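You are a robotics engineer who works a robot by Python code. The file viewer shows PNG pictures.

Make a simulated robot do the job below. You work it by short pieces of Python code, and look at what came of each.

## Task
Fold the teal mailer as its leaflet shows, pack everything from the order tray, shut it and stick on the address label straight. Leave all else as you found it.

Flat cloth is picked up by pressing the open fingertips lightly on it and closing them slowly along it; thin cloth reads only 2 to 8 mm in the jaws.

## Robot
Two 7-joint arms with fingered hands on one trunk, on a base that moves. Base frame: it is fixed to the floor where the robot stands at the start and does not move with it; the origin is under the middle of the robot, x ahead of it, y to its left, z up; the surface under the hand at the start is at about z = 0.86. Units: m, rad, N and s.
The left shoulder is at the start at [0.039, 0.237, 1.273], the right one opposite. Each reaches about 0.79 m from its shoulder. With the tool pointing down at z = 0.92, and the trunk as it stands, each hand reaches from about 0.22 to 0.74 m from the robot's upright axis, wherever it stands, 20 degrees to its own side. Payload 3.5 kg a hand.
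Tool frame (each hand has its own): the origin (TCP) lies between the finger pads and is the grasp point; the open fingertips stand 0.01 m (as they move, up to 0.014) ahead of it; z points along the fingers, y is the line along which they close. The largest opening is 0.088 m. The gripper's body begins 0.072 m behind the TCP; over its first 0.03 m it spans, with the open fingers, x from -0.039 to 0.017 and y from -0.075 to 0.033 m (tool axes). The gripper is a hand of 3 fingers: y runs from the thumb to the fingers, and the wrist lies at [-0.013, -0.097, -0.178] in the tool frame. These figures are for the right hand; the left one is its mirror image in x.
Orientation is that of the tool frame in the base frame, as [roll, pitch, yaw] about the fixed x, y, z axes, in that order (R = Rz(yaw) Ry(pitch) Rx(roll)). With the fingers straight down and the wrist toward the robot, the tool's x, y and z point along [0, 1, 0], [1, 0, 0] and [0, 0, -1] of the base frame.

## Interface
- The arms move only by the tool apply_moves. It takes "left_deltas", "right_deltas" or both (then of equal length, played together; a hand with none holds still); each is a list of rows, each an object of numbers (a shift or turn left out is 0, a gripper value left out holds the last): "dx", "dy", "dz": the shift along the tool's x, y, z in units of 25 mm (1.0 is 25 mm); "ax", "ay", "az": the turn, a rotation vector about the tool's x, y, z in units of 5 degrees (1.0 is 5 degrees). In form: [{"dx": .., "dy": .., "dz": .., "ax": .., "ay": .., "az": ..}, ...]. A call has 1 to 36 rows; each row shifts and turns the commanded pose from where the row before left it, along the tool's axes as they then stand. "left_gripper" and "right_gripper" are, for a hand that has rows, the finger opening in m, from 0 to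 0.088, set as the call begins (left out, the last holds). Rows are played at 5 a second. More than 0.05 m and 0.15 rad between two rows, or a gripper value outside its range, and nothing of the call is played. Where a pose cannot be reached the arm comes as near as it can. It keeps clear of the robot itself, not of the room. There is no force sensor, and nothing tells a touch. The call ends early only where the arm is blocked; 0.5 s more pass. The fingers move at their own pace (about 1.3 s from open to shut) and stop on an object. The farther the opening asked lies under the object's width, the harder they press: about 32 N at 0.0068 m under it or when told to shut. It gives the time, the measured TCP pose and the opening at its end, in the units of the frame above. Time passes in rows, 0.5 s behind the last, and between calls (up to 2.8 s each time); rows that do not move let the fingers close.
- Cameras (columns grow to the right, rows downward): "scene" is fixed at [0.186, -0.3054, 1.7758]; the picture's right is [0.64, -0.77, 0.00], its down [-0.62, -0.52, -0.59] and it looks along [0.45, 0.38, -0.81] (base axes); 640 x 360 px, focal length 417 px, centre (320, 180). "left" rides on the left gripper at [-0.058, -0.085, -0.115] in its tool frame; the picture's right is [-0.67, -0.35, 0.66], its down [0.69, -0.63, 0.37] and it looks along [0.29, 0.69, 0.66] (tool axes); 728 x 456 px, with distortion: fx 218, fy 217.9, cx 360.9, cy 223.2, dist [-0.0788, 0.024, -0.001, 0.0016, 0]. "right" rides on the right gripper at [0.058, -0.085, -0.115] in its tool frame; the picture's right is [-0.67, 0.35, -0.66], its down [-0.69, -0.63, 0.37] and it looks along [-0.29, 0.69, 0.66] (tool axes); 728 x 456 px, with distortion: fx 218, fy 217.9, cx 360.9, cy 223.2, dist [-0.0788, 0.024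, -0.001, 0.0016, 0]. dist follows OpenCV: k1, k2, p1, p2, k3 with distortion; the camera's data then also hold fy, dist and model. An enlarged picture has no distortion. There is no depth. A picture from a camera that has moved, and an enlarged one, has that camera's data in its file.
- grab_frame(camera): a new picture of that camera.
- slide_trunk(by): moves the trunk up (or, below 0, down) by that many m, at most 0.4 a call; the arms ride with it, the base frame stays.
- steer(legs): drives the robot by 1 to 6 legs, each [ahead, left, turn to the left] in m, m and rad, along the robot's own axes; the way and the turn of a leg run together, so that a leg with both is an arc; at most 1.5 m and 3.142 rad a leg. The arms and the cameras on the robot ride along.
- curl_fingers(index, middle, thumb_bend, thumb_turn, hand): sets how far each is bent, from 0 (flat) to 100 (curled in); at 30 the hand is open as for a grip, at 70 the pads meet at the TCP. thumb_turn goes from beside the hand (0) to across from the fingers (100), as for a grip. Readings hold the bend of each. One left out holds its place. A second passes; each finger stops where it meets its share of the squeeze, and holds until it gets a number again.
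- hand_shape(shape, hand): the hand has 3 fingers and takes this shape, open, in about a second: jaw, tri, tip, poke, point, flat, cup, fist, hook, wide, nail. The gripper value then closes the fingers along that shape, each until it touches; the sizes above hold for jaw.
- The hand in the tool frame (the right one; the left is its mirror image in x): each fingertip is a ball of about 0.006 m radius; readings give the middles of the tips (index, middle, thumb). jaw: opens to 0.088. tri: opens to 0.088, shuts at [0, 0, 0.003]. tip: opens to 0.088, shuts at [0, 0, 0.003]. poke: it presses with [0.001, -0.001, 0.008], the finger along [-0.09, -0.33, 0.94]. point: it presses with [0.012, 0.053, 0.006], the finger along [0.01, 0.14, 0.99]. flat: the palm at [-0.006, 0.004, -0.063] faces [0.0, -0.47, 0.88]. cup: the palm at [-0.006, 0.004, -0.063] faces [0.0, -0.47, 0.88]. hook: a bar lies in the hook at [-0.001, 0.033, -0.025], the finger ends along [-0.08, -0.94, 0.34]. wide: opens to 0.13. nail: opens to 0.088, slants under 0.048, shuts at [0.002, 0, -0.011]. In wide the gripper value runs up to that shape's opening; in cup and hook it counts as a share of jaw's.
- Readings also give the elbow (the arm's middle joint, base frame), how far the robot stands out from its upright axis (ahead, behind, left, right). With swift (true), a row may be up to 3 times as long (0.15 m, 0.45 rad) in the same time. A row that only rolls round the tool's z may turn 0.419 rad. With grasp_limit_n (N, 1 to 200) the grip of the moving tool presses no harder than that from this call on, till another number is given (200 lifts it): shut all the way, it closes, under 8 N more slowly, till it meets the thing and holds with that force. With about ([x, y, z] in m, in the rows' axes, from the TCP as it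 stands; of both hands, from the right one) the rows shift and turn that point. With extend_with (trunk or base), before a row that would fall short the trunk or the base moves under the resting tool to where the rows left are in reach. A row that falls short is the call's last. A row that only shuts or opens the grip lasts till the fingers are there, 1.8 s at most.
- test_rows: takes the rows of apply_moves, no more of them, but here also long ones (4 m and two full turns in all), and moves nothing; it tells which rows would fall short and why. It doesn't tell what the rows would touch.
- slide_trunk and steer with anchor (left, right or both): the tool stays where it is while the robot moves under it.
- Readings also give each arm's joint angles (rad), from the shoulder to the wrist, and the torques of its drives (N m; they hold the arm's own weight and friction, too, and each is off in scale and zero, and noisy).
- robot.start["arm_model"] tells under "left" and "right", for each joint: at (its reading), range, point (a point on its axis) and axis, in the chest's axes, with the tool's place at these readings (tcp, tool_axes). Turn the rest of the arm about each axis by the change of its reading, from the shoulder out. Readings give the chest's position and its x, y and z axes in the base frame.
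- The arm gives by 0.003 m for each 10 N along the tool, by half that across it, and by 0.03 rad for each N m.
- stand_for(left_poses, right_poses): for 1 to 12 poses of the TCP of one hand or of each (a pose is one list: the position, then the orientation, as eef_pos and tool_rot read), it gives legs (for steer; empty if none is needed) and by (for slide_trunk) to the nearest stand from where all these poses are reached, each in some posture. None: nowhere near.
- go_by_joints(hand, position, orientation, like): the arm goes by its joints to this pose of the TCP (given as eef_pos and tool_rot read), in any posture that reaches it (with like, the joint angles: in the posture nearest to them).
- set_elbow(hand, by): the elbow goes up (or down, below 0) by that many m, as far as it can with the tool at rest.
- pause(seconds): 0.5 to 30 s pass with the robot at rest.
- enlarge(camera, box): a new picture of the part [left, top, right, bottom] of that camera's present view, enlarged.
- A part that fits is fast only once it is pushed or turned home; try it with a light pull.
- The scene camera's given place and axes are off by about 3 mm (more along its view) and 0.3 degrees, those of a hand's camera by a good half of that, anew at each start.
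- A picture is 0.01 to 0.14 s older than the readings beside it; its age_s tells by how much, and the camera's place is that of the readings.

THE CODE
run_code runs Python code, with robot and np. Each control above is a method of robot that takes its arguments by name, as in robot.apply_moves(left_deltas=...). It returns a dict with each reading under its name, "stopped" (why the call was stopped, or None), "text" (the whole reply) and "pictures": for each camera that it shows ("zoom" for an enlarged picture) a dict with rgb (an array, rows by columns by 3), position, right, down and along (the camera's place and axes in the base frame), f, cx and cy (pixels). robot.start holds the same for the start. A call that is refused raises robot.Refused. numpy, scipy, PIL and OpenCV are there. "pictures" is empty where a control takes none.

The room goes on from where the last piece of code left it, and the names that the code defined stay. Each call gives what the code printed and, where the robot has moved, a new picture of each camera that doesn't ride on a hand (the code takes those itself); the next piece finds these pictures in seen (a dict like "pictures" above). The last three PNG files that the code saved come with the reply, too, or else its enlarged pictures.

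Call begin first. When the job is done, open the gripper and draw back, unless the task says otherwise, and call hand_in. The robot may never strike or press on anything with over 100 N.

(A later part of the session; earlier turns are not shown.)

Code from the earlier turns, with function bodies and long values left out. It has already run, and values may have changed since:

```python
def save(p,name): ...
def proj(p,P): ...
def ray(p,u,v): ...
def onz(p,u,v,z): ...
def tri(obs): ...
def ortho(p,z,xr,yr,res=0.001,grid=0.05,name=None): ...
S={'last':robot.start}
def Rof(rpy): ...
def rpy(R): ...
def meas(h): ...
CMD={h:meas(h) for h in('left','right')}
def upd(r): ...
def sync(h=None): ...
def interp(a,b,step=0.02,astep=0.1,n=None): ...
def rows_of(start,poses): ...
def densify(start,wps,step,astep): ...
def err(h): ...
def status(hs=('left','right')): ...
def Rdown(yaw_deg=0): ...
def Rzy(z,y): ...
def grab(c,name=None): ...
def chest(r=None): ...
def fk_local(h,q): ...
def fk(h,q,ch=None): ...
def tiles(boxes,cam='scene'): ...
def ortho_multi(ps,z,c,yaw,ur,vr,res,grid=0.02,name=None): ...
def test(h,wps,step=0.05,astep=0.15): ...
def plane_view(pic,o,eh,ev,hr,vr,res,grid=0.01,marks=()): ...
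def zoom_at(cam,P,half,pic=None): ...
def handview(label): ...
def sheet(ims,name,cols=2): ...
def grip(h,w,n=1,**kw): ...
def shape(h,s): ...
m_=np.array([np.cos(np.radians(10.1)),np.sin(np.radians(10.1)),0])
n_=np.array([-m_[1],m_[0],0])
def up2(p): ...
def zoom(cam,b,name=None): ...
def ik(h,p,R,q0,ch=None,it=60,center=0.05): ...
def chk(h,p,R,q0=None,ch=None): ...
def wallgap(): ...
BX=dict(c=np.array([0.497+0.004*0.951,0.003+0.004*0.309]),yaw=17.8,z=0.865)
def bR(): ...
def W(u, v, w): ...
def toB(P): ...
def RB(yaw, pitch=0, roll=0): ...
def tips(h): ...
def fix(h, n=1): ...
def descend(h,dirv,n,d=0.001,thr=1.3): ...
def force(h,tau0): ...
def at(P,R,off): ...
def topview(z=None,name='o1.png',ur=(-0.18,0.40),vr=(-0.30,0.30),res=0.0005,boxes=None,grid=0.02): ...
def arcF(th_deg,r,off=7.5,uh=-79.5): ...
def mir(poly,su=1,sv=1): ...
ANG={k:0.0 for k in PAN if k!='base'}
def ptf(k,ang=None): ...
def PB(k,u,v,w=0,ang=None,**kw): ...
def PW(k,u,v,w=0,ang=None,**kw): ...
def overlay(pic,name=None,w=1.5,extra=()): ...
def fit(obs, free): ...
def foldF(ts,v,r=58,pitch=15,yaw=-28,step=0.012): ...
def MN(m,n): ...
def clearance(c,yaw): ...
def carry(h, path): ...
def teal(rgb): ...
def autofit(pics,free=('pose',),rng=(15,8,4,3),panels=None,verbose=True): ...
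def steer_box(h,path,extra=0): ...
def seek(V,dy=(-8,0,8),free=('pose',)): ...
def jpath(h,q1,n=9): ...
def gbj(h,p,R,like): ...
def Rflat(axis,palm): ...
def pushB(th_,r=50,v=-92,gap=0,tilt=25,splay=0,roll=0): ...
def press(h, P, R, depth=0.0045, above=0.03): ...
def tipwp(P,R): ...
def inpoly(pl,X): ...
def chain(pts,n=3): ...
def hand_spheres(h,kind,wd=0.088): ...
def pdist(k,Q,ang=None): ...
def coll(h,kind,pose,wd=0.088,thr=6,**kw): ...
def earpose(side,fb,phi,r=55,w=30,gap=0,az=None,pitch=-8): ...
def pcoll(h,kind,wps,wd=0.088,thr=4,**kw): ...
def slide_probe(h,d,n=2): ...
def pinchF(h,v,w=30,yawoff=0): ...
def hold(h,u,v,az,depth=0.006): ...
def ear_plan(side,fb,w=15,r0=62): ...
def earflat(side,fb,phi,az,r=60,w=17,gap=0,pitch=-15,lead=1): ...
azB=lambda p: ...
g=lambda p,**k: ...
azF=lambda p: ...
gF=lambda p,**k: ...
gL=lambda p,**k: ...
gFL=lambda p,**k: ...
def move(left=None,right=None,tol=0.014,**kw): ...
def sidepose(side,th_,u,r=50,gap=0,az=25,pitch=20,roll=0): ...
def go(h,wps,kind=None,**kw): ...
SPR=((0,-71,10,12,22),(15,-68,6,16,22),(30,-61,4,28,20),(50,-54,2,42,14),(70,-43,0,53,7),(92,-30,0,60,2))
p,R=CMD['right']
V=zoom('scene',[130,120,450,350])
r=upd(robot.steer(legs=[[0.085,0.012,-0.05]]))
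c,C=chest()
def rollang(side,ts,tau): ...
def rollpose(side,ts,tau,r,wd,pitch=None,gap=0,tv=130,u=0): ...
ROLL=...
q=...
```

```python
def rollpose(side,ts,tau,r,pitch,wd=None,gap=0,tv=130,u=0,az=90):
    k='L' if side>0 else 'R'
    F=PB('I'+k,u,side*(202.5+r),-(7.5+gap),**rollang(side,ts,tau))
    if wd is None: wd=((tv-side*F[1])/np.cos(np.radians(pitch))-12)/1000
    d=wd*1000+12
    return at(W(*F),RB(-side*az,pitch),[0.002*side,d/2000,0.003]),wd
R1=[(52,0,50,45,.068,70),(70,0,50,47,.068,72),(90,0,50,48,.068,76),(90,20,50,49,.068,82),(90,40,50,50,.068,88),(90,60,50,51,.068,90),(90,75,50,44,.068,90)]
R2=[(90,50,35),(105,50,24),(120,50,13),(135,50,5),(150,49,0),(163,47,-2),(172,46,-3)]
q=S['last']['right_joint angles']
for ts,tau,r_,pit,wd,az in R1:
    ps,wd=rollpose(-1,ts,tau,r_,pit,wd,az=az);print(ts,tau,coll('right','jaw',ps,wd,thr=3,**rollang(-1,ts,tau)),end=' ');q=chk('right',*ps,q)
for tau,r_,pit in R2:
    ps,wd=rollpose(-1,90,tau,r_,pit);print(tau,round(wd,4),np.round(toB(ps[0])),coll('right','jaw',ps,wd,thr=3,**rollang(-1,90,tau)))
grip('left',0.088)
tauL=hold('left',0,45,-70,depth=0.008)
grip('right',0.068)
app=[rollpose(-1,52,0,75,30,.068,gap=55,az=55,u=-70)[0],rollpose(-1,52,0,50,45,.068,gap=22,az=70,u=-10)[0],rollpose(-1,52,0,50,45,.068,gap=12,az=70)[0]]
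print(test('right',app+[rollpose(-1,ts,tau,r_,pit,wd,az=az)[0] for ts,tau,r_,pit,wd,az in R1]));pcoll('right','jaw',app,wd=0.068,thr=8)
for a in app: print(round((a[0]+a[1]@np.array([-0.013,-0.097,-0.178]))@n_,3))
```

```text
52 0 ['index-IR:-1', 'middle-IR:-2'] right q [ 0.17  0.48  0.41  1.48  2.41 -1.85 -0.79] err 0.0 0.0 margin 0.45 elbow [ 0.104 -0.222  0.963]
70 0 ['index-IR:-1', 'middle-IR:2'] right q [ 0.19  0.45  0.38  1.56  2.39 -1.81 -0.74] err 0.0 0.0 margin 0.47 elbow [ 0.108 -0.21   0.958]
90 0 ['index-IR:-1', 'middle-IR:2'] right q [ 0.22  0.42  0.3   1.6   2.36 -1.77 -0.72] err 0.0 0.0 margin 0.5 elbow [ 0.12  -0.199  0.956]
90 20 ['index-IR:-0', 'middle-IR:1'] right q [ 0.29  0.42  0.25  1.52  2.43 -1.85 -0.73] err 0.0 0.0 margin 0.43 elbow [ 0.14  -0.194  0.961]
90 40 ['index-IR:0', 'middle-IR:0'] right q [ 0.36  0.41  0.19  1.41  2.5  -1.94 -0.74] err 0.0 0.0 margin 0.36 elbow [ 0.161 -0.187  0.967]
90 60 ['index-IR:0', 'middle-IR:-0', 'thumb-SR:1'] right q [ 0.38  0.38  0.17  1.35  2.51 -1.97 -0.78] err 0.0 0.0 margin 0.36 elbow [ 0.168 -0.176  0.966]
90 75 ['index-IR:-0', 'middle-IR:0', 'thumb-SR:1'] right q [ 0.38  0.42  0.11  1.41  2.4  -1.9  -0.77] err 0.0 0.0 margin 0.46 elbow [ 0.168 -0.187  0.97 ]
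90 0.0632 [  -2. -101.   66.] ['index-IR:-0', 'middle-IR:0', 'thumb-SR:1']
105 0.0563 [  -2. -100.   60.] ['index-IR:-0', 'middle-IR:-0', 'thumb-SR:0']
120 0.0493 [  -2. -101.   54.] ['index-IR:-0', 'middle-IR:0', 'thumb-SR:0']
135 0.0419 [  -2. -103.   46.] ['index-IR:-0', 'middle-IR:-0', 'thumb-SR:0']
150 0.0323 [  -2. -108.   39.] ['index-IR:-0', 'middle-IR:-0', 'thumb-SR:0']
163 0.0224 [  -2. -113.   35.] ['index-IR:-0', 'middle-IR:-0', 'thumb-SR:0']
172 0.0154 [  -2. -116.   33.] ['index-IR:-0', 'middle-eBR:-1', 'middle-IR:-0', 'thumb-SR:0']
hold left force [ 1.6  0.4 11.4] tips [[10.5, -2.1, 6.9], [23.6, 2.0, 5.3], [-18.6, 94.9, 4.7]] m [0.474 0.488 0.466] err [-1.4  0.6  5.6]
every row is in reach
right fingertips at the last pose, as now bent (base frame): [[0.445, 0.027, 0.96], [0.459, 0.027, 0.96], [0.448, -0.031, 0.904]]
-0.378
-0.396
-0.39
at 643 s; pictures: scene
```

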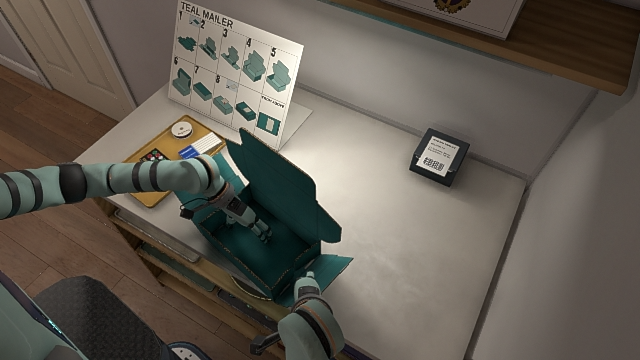

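```python
move(left=[(CMD['left'][0]+[0,0,-0.002],None)],quiet=True);print(force('left',tauL))
go('right',app[:2]);fix('right');print(wallgap())
go('right',app[2:]+[rollpose(-1,ts,tau,r_,pit,wd,az=az)[0] for ts,tau,r_,pit,wd,az in R1[:5]],step=0.007,astep=0.06)
ANG.update(rollang(-1,90,40));print(np.round(toB(tips('right')),1),force('left',tauL))
V=zoom('scene',[200,170,400,330]);overlay(V,'z0.png');Rp=grab('right');overlay(Rp,'r.png');Lp=grab('left');overlay(Lp,'l.png');
```

```text
[ 0.2101  5.9441 25.329 ]
right pos [ 0.4214 -0.1523  0.9195] err mm [-1.3  0.5 -0.7] deg [ 0.  -0.4  0. ] w 0.0688 q [ 0.1   0.64  0.26  1.43  2.54 -1.69 -0.98] t 648.0
0.15476019385688888
right pos [ 0.448  -0.0239  0.9557] err mm [ 1.3 -1.8 -0.3] deg [ 0.2  0.5 -0. ] w 0.0687 q [ 0.36  0.56  0.01  1.4   2.59 -1.74 -0.89] t 653.9
[[  -5.7  -95.7  122.4]
 [   8.1  -96.9  121.4]
 [  -2.  -148.1   59.6]] [-1.4958  5.7602 22.1532]
at 655 s; pictures: scene, z0.png, r.png, l.png
```

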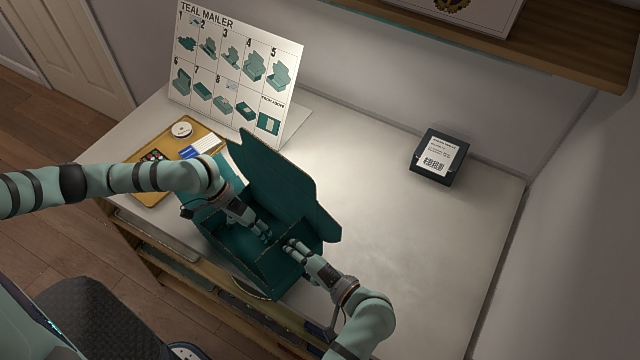

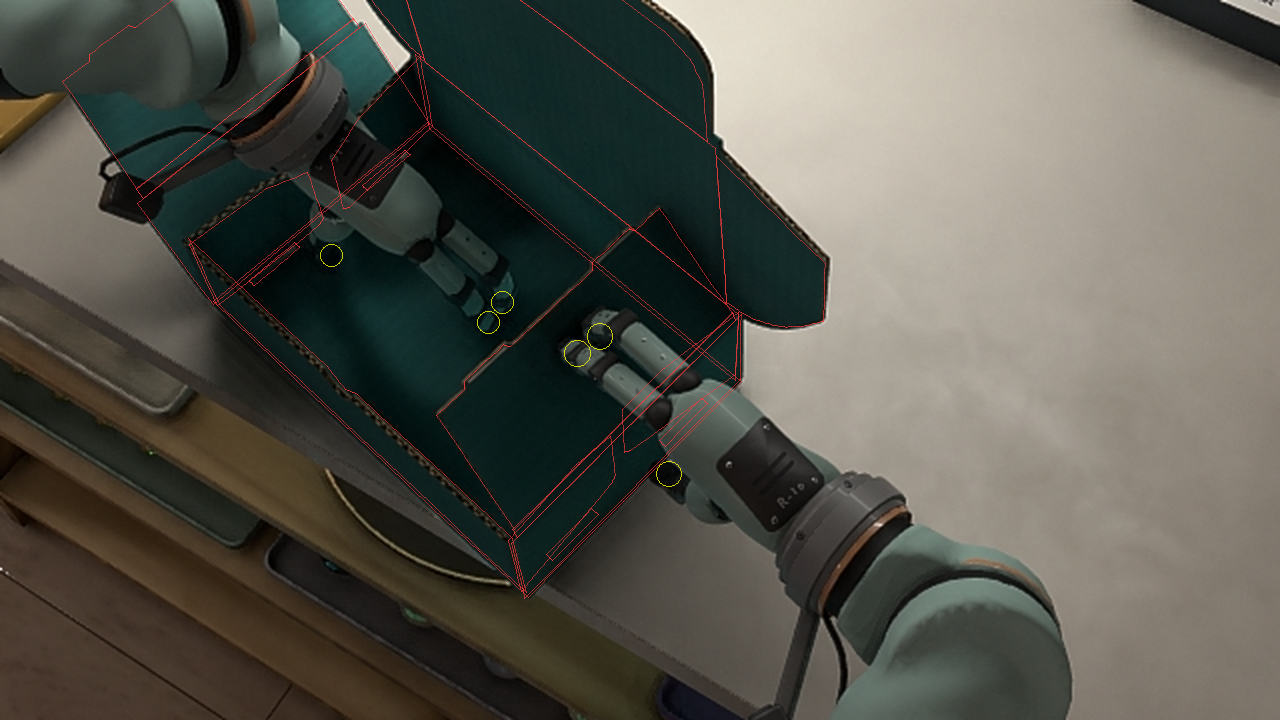

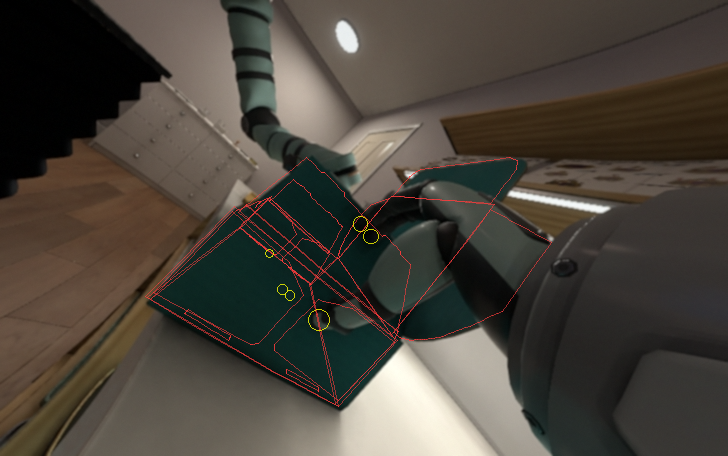

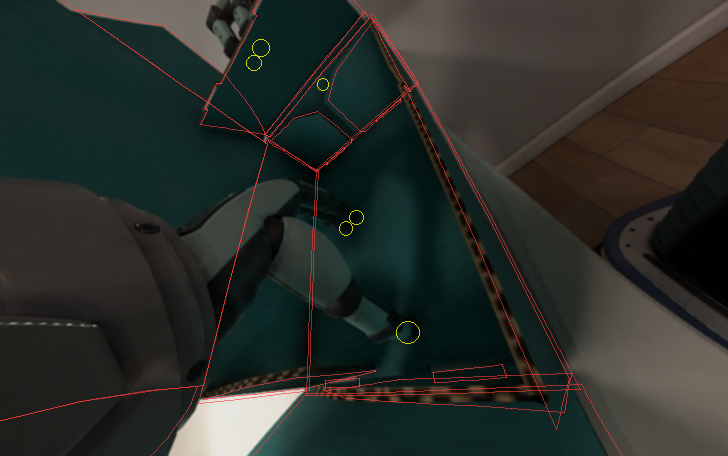

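```python
move(left=[(CMD['left'][0]+[0,0,0.0012],None)],quiet=True)
go('right',[rollpose(-1,ts,tau,r_,pit,wd,az=az)[0] for ts,tau,r_,pit,wd,az in R1[5:]],step=0.006,astep=0.06)
ANG.update(rollang(-1,90,75));print(np.round(toB(tips('right')),1),force('left',tauL))
V=zoom('scene',[230,215,350,315]);overlay(V,'z0.png');save(V,'z1.png');Lp=grab('left');z=up2(zoom_at('left',W(-20,-100,60),110,Lp));overlay(z,'l.png');
```

```text
right pos [ 0.4509 -0.0057  0.9364] err mm [ 2.5 -2.4  1.2] deg [ 0.1  0.4 -0.2] w 0.0682 q [ 0.38  0.55 -0.05  1.4   2.48 -1.73 -0.88] t 659.7
[[  -4.4  -74.6  100. ]
 [   9.4  -75.5   99. ]
 [   1.1 -133.2   43. ]] [ 0.642   4.3289 18.0884]
at 661 s; pictures: scene, z0.png, z1.png, l.png
```

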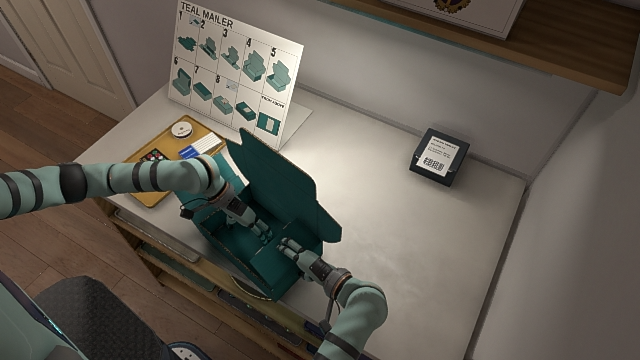

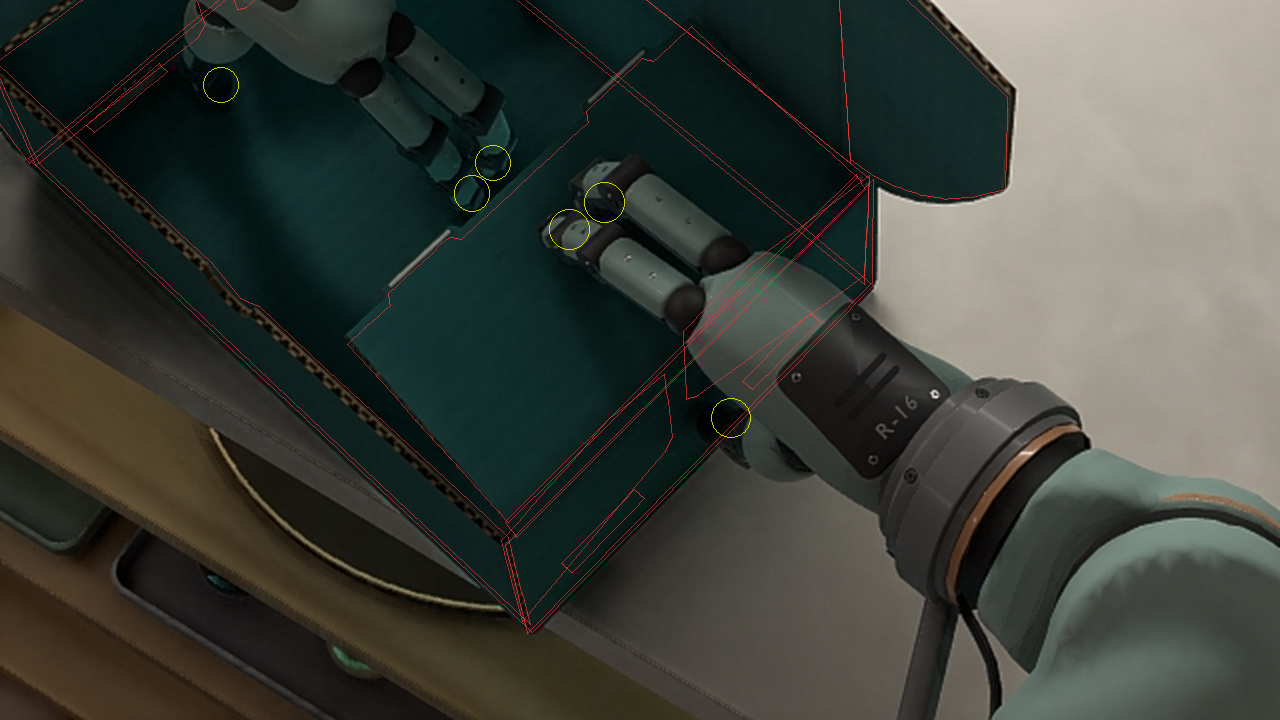

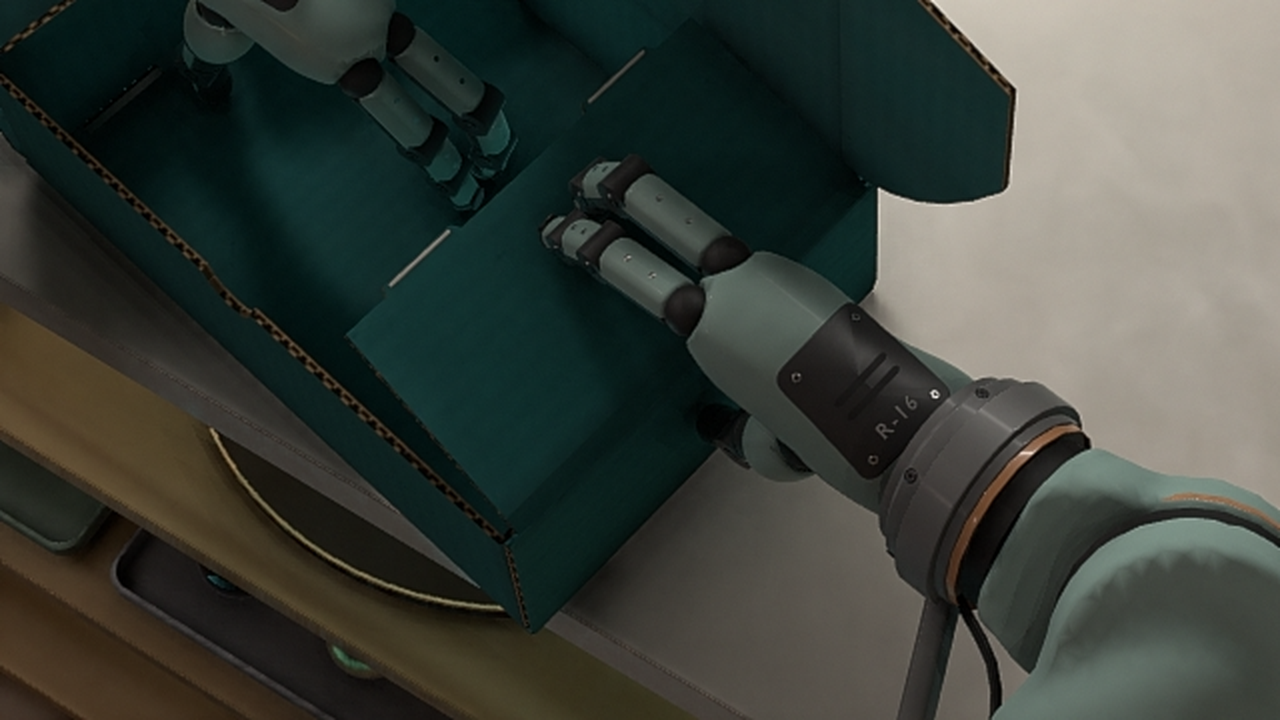

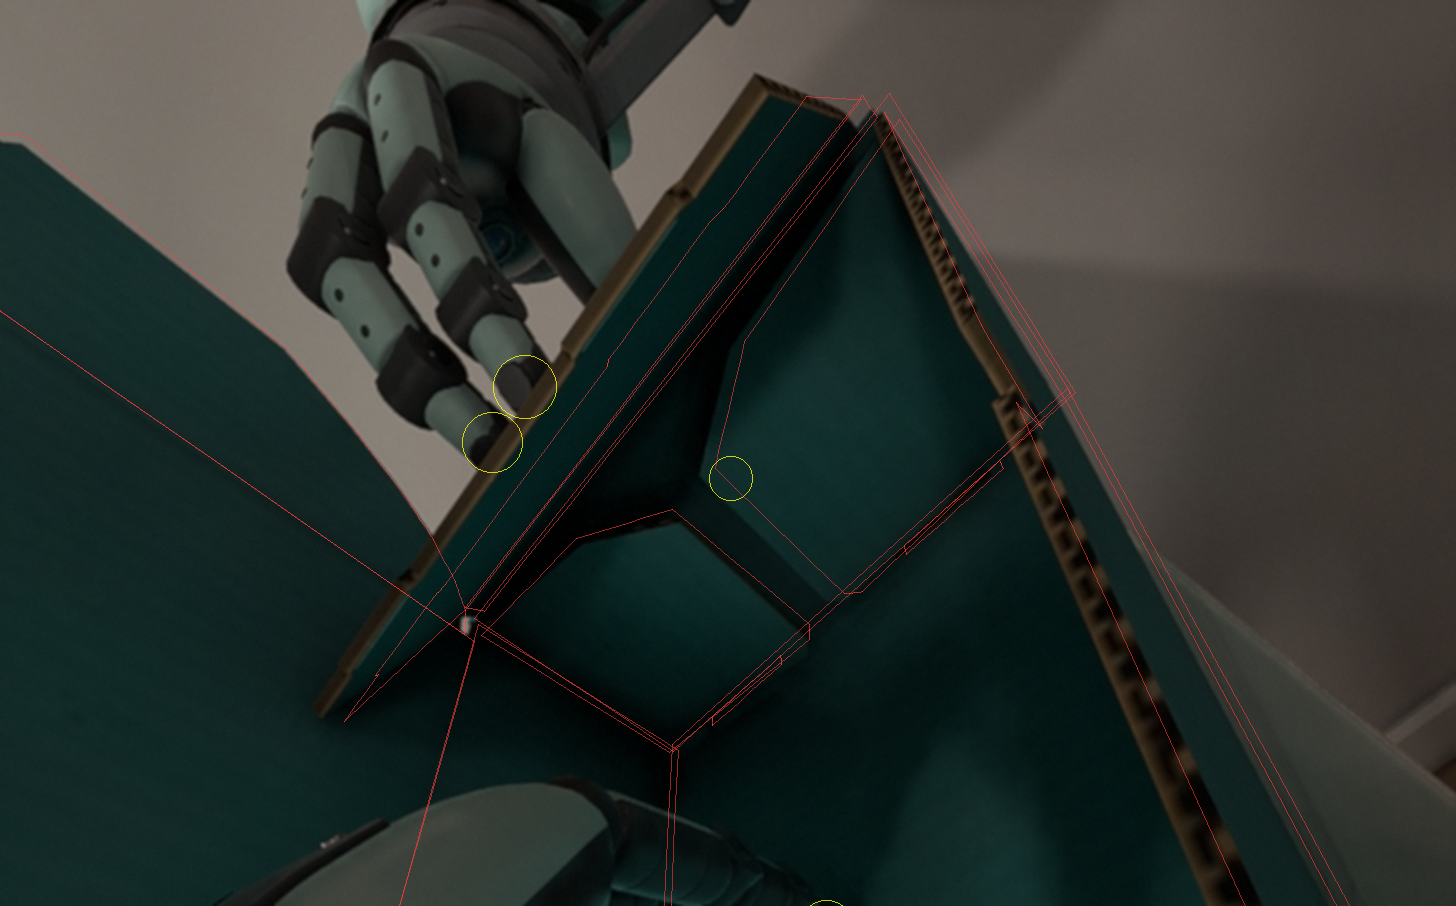

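```python
def rollstep(side,tau,r_,pit,tv=129.5):
    h='left' if side>0 else 'right'
    ps,wd=rollpose(side,90,tau,r_,pit,tv=tv)
    kw={'lg' if side>0 else 'rg':float(wd)}
    move(**{h:[ps]},step=0.006,astep=0.07,quiet=True,**kw)
    print(tau,round(wd,4),S['last'][h+'_width'],np.round(toB(tips(h)),1).tolist())
for tau,r_,pit in R2[:4]: rollstep(-1,tau,r_,pit)
ANG.update(rollang(-1,90,135));print(force('left',tauL))
V=zoom('scene',[230,215,350,315]);overlay(V,'z0.png');Lp=grab('left');z=up2(zoom_at('left',W(-20,-100,40),90,Lp));overlay(z,'l.png');
```

```text
90 0.0626 0.0637 [[-5.9, -69.1, 86.7], [7.5, -72.1, 85.3], [-1.8, -134.5, 42.3]]
105 0.0558 0.052 [[-6.0, -71.5, 72.8], [9.1, -71.0, 72.4], [0.1, -131.3, 46.4]]
120 0.0487 0.0453 [[-4.4, -73.0, 56.9], [10.1, -71.8, 56.9], [0.9, -128.8, 44.1]]
135 0.0414 0.0384 [[-5.5, -79.9, 46.7], [8.8, -78.2, 47.5], [-0.0, -129.7, 42.8]]
[ 2.4842  3.0589 18.0635]
at 668 s; pictures: scene, z0.png, l.png
```

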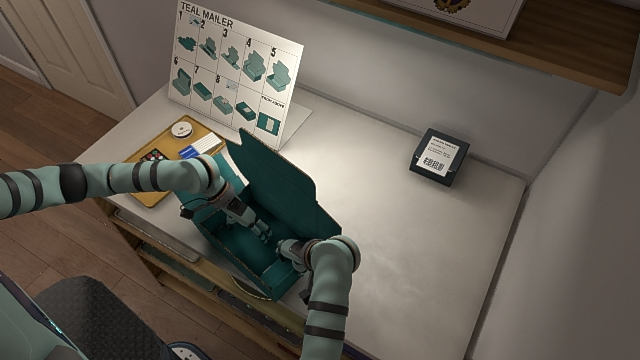

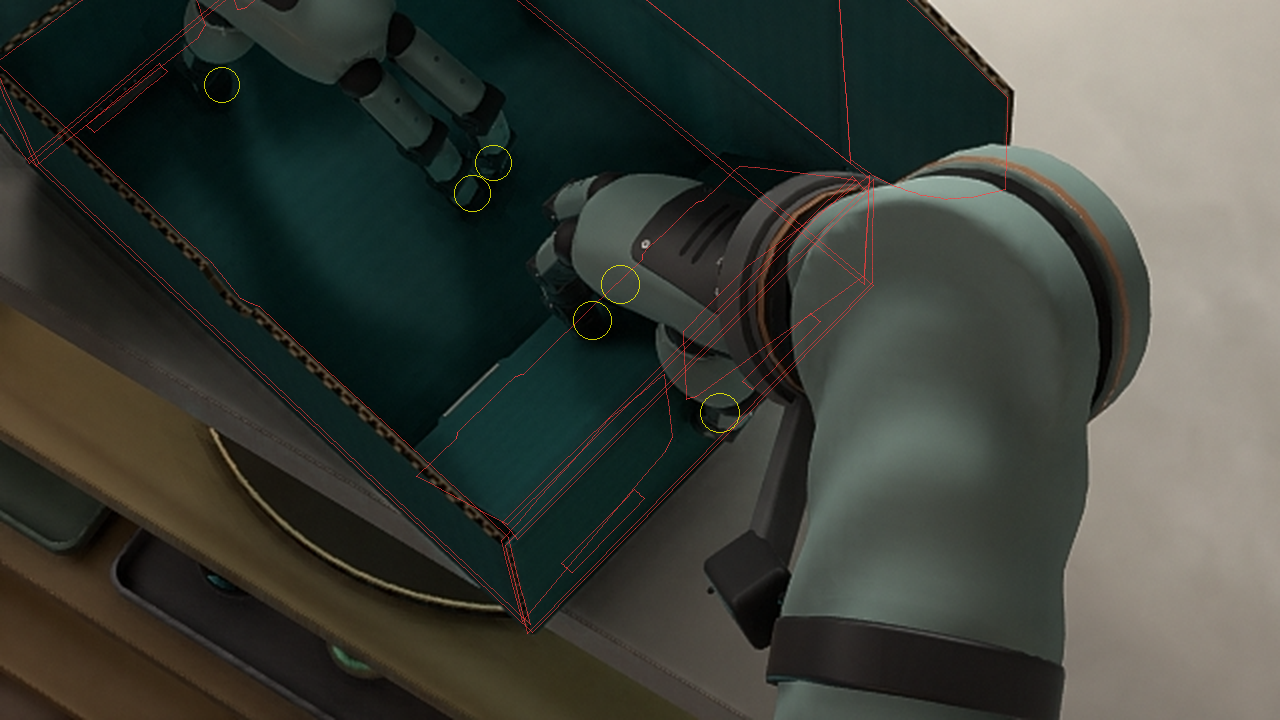

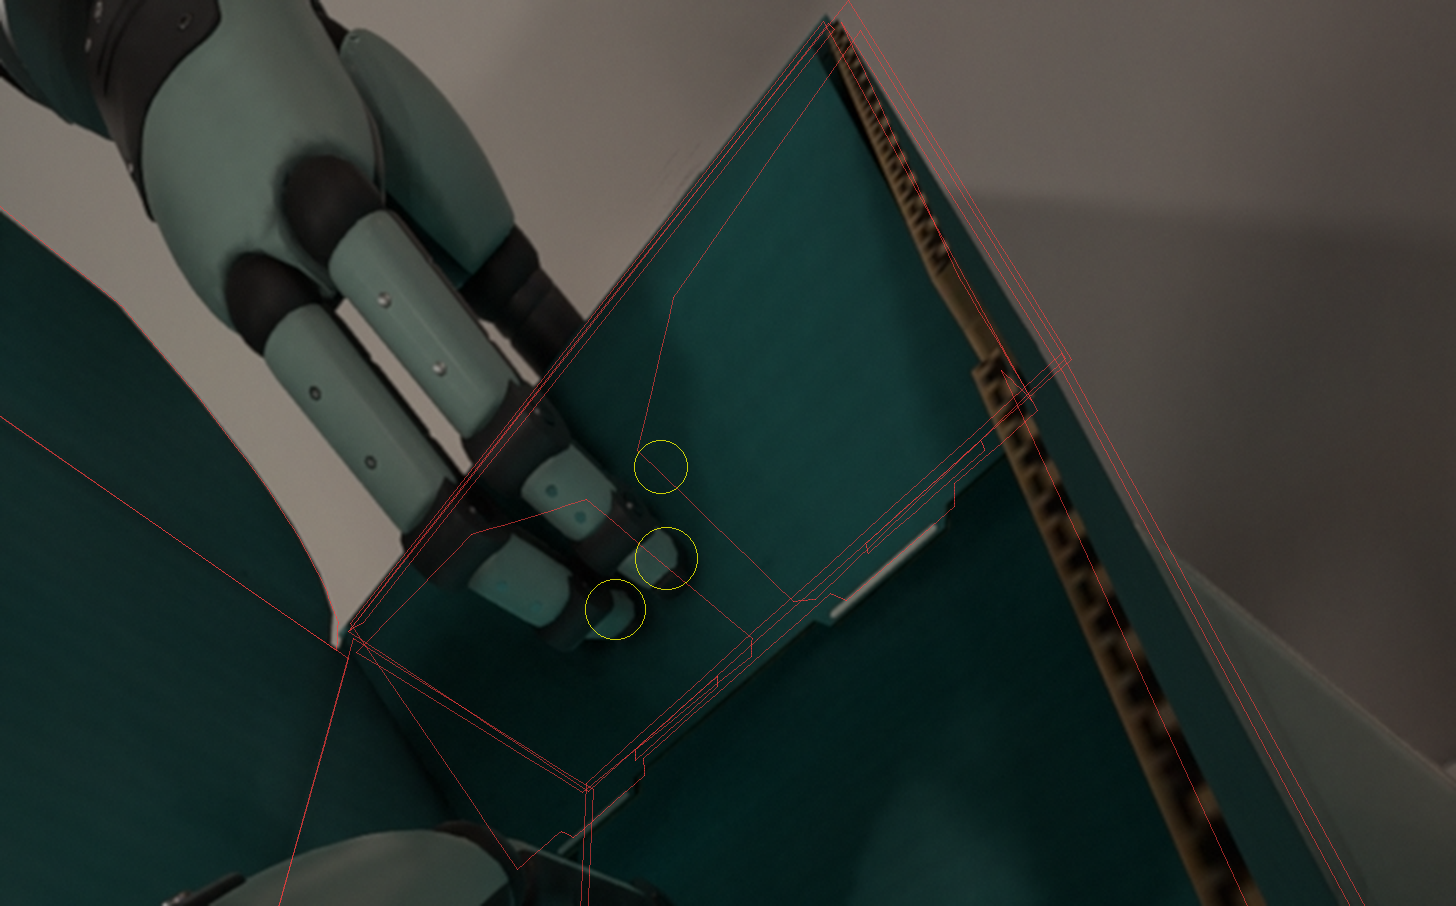

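```python
import inspect
print(R1,R2,ANG,BX)
status()
```

```text
[(52, 0, 50, 45, 0.068, 70), (70, 0, 50, 47, 0.068, 72), (90, 0, 50, 48, 0.068, 76), (90, 20, 50, 49, 0.068, 82), (90, 40, 50, 50, 0.068, 88), (90, 60, 50, 51, 0.068, 90), (90, 75, 50, 44, 0.068, 90)] [(90, 50, 35), (105, 50, 24), (120, 50, 13), (135, 50, 5), (150, 49, 0), (163, 47, -2), (172, 46, -3)] {'F': np.float64(89.95918560434998), 'B': 88, 'lid': np.float64(4.615897081005861), 'tuck': 0.0, 'eFL': 92, 'eBL': 96, 'dL': 0.0, 'SL': np.float64(54.017190777408196), 'spL': 0.0, 'IL': 0.0, 'eFR': 95, 'eBR': np.float64(98.76666733787945), 'dR': 0.0, 'SR': 90, 'spR': 67.5, 'IR': 67.5} {'c': array([0.4542, 0.1001]), 'yaw': np.float64(-2.0827871518704053), 'z': 0.8625}
left pos [0.4558 0.1461 0.8699] err mm [0.  1.1 6.6] deg [ 0.5 -0.3 -0.2] w 0.077 q [ 0.83  0.34 -0.82  1.46  1.39 -1.26 -0.05] t 667.3
right pos [ 0.4501 -0.0049  0.9101] err mm [ 1.7 -1.9  1.5] deg [-0.2  0.2  0. ] w 0.0384 q [ 0.54  0.7  -0.33  1.65  1.96 -1.7  -0.45] t 667.3
at 668 s; pictures: none, as the robot has not moved
```

```python
p=zoom_at('scene',W(0,0,40),70);save(up2(p),'a.png')
Lp=grab('left');save(up2(zoom_at('left',W(-20,-100,40),90,Lp)),'b.png')
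```

```text
at 671 s; pictures: a.png, b.png
```

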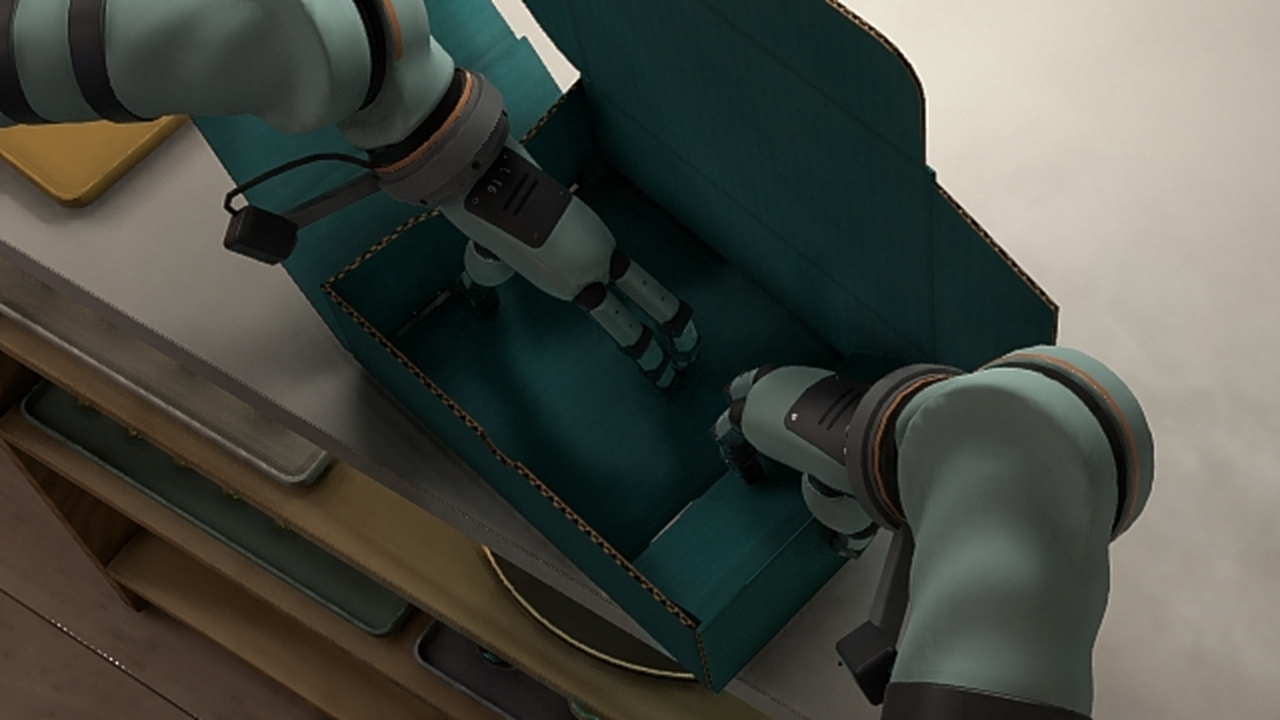

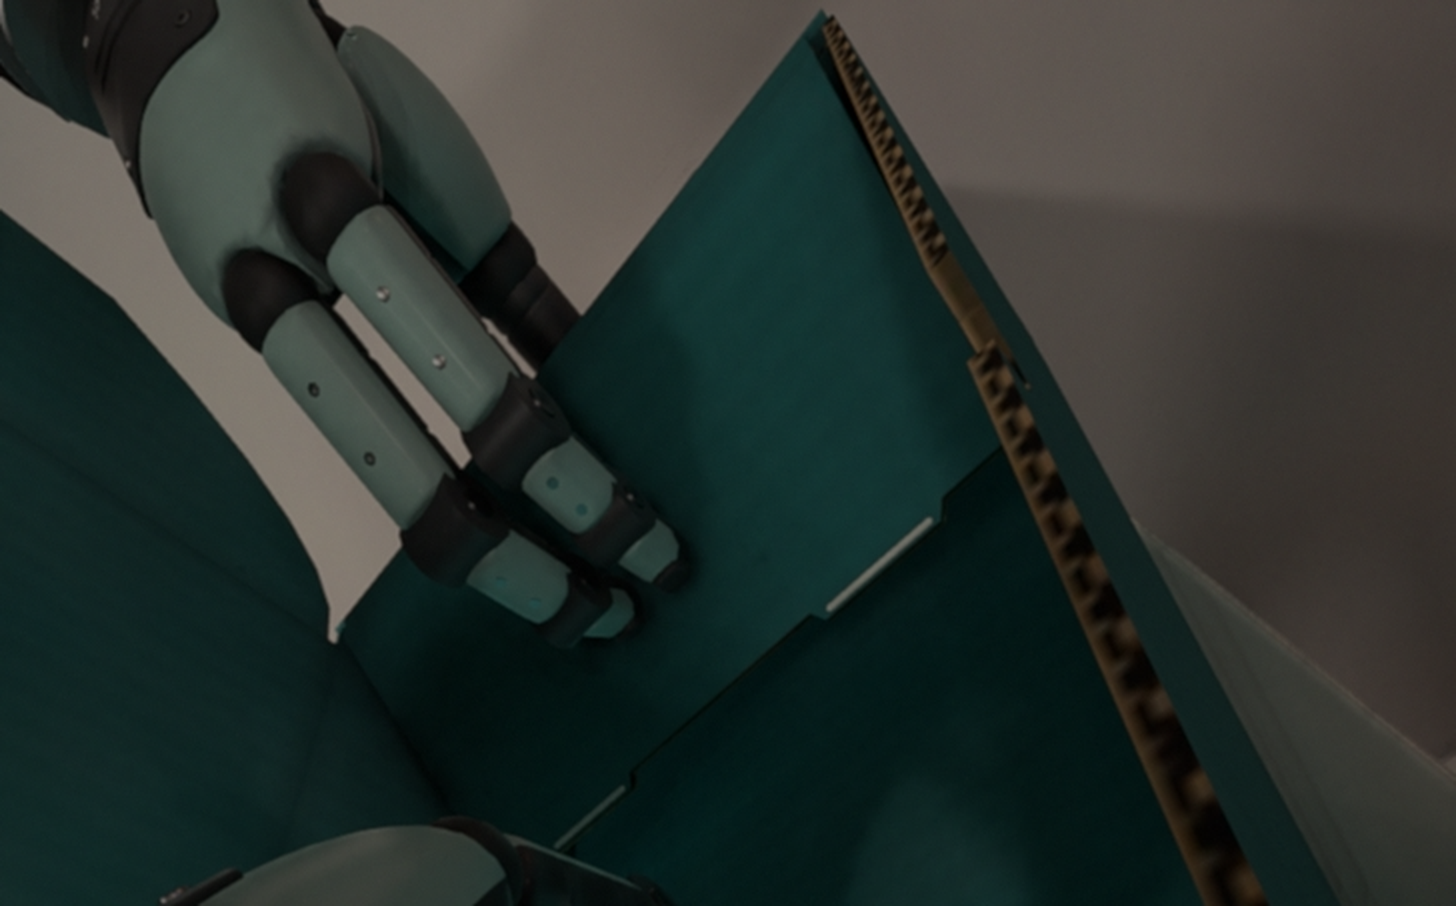

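```python
for tau,r_,pit in R2[4:6]: rollstep(-1,tau,r_,pit)
status()
save(up2(zoom_at('left',W(-20,-100,40),90,Lp)),'b.png')
```

```text
150 0.0318 0.0325 [[-6.0, -89.9, 37.4], [8.5, -88.2, 37.3], [-1.8, -130.8, 38.4]]
163 0.0219 0.024 [[-6.5, -99.6, 34.2], [9.3, -98.1, 34.1], [-1.3, -130.2, 36.7]]
left pos [0.4561 0.1475 0.8699] err mm [0.3 2.5 6.6] deg [ 0.3 -0.3 -0.4] w 0.0758 q [ 0.83  0.34 -0.82  1.46  1.39 -1.26 -0.06] t 674.7
right pos [ 0.4487 -0.0143  0.8995] err mm [ 0.6 -2.   2.2] deg [-0.2  0.2 -0.2] w 0.024 q [ 0.56  0.72 -0.4   1.66  1.89 -1.73 -0.38] t 674.7
at 675 s; pictures: scene, b.png
```

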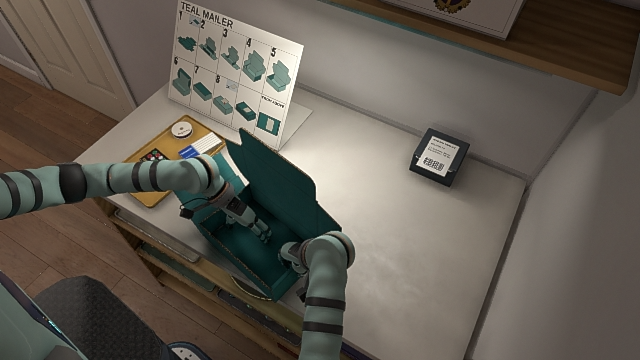

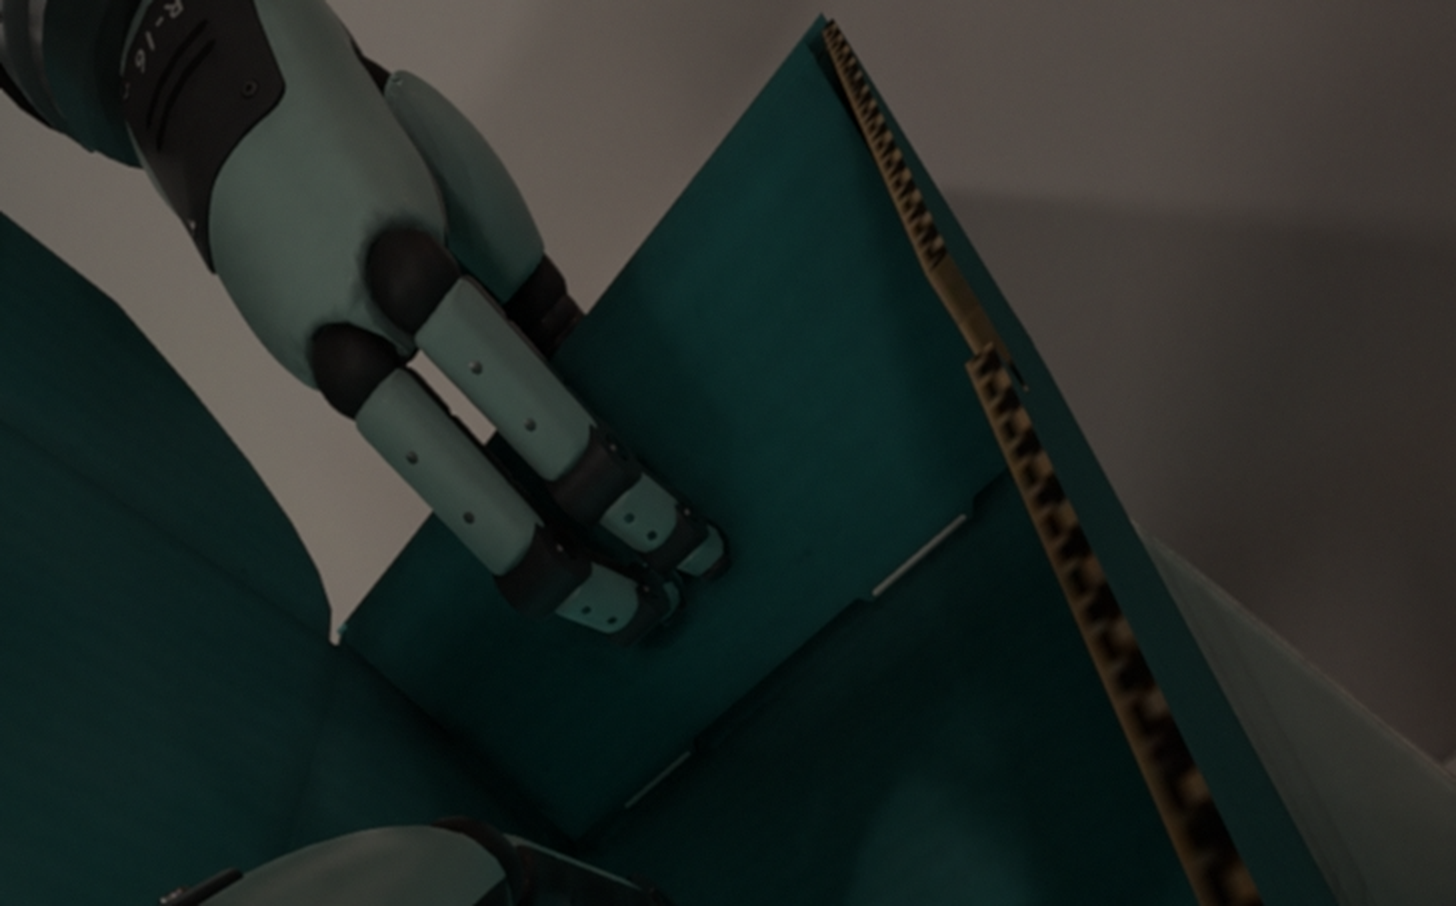

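```python
rollstep(-1,*R2[6])
status()
save(up2(zoom_at('left',W(-20,-100,40),90,Lp)),'b.png')
```

```text
172 0.0148 0.0202 [[-5.4, -100.0, 30.4], [7.6, -98.3, 30.6], [-2.8, -129.4, 32.8]]
left pos [0.4561 0.1477 0.8699] err mm [0.3 2.7 6.6] deg [ 0.6 -0.3 -0.3] w 0.0763 q [ 0.83  0.34 -0.82  1.46  1.39 -1.27 -0.06] t 677.5
right pos [ 0.4482 -0.0149  0.8972] err mm [0.3 0.8 2.1] deg [ 0.2  0.1 -0. ] w 0.0202 q [ 0.56  0.73 -0.4   1.66  1.88 -1.73 -0.39] t 677.5
at 678 s; pictures: scene, b.png
```

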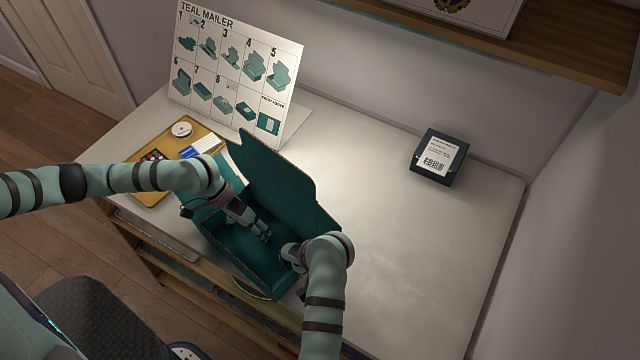

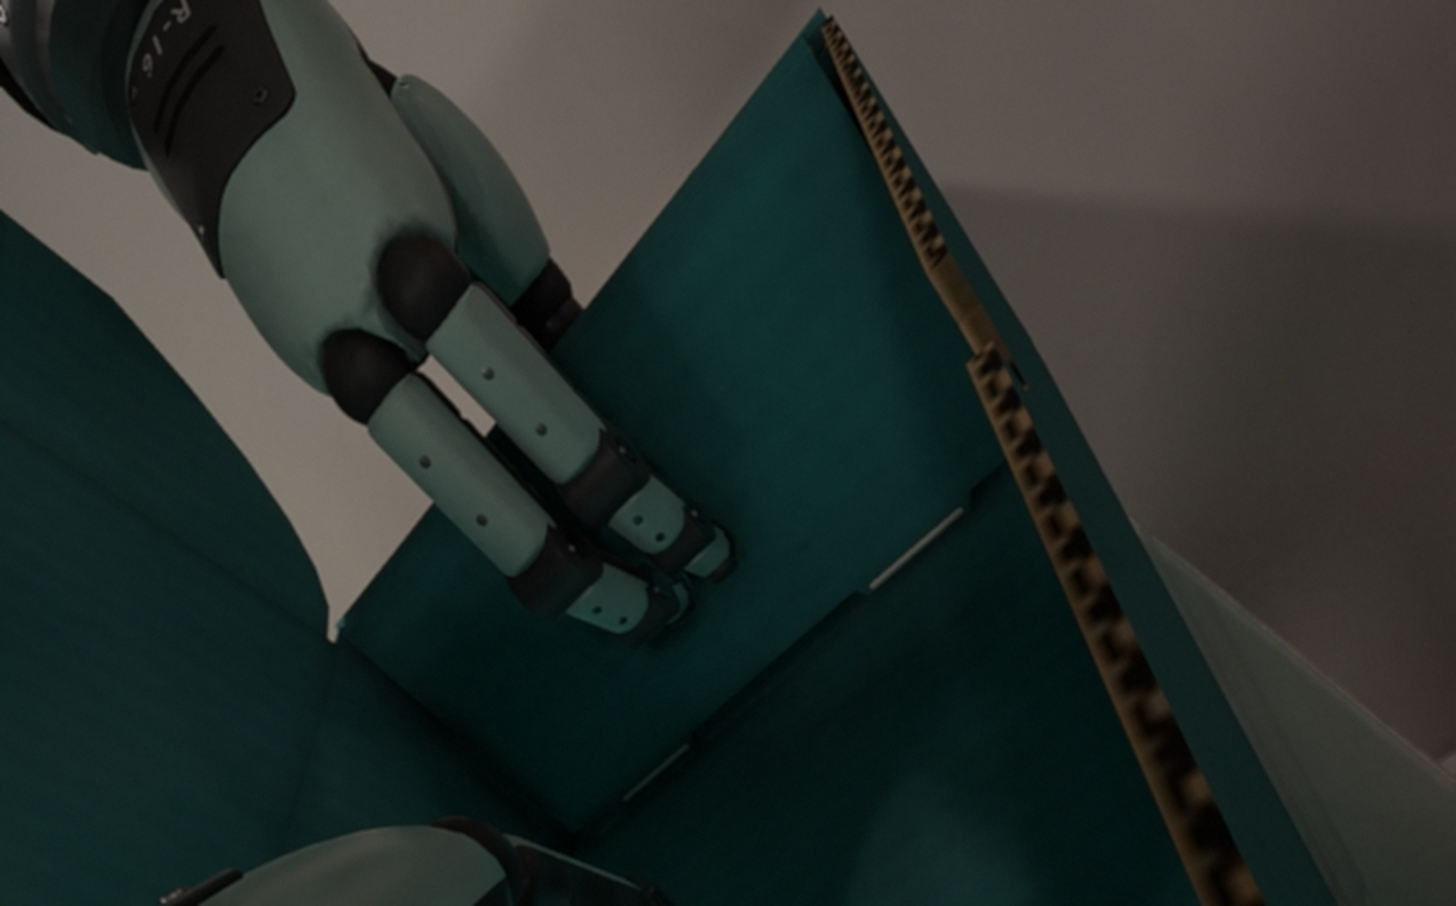

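```python
Lp=grab('left')
def bright(p,g=2.0):
    q=dict(p);q['rgb']=np.clip(255*(p['rgb']/255.)**(1/g),0,255).astype(np.uint8);return q
z1=up2(zoom_at('left',W(-40,-100,5),40,Lp));save(bright(z1),'a.png')
z2=up2(zoom_at('scene',W(-50,-115,50),32));save(bright(z2),'b.png')
save(bright(up2(grab('right'))),'c.png')
```

```text
at 681 s; pictures: a.png, b.png, c.png
```

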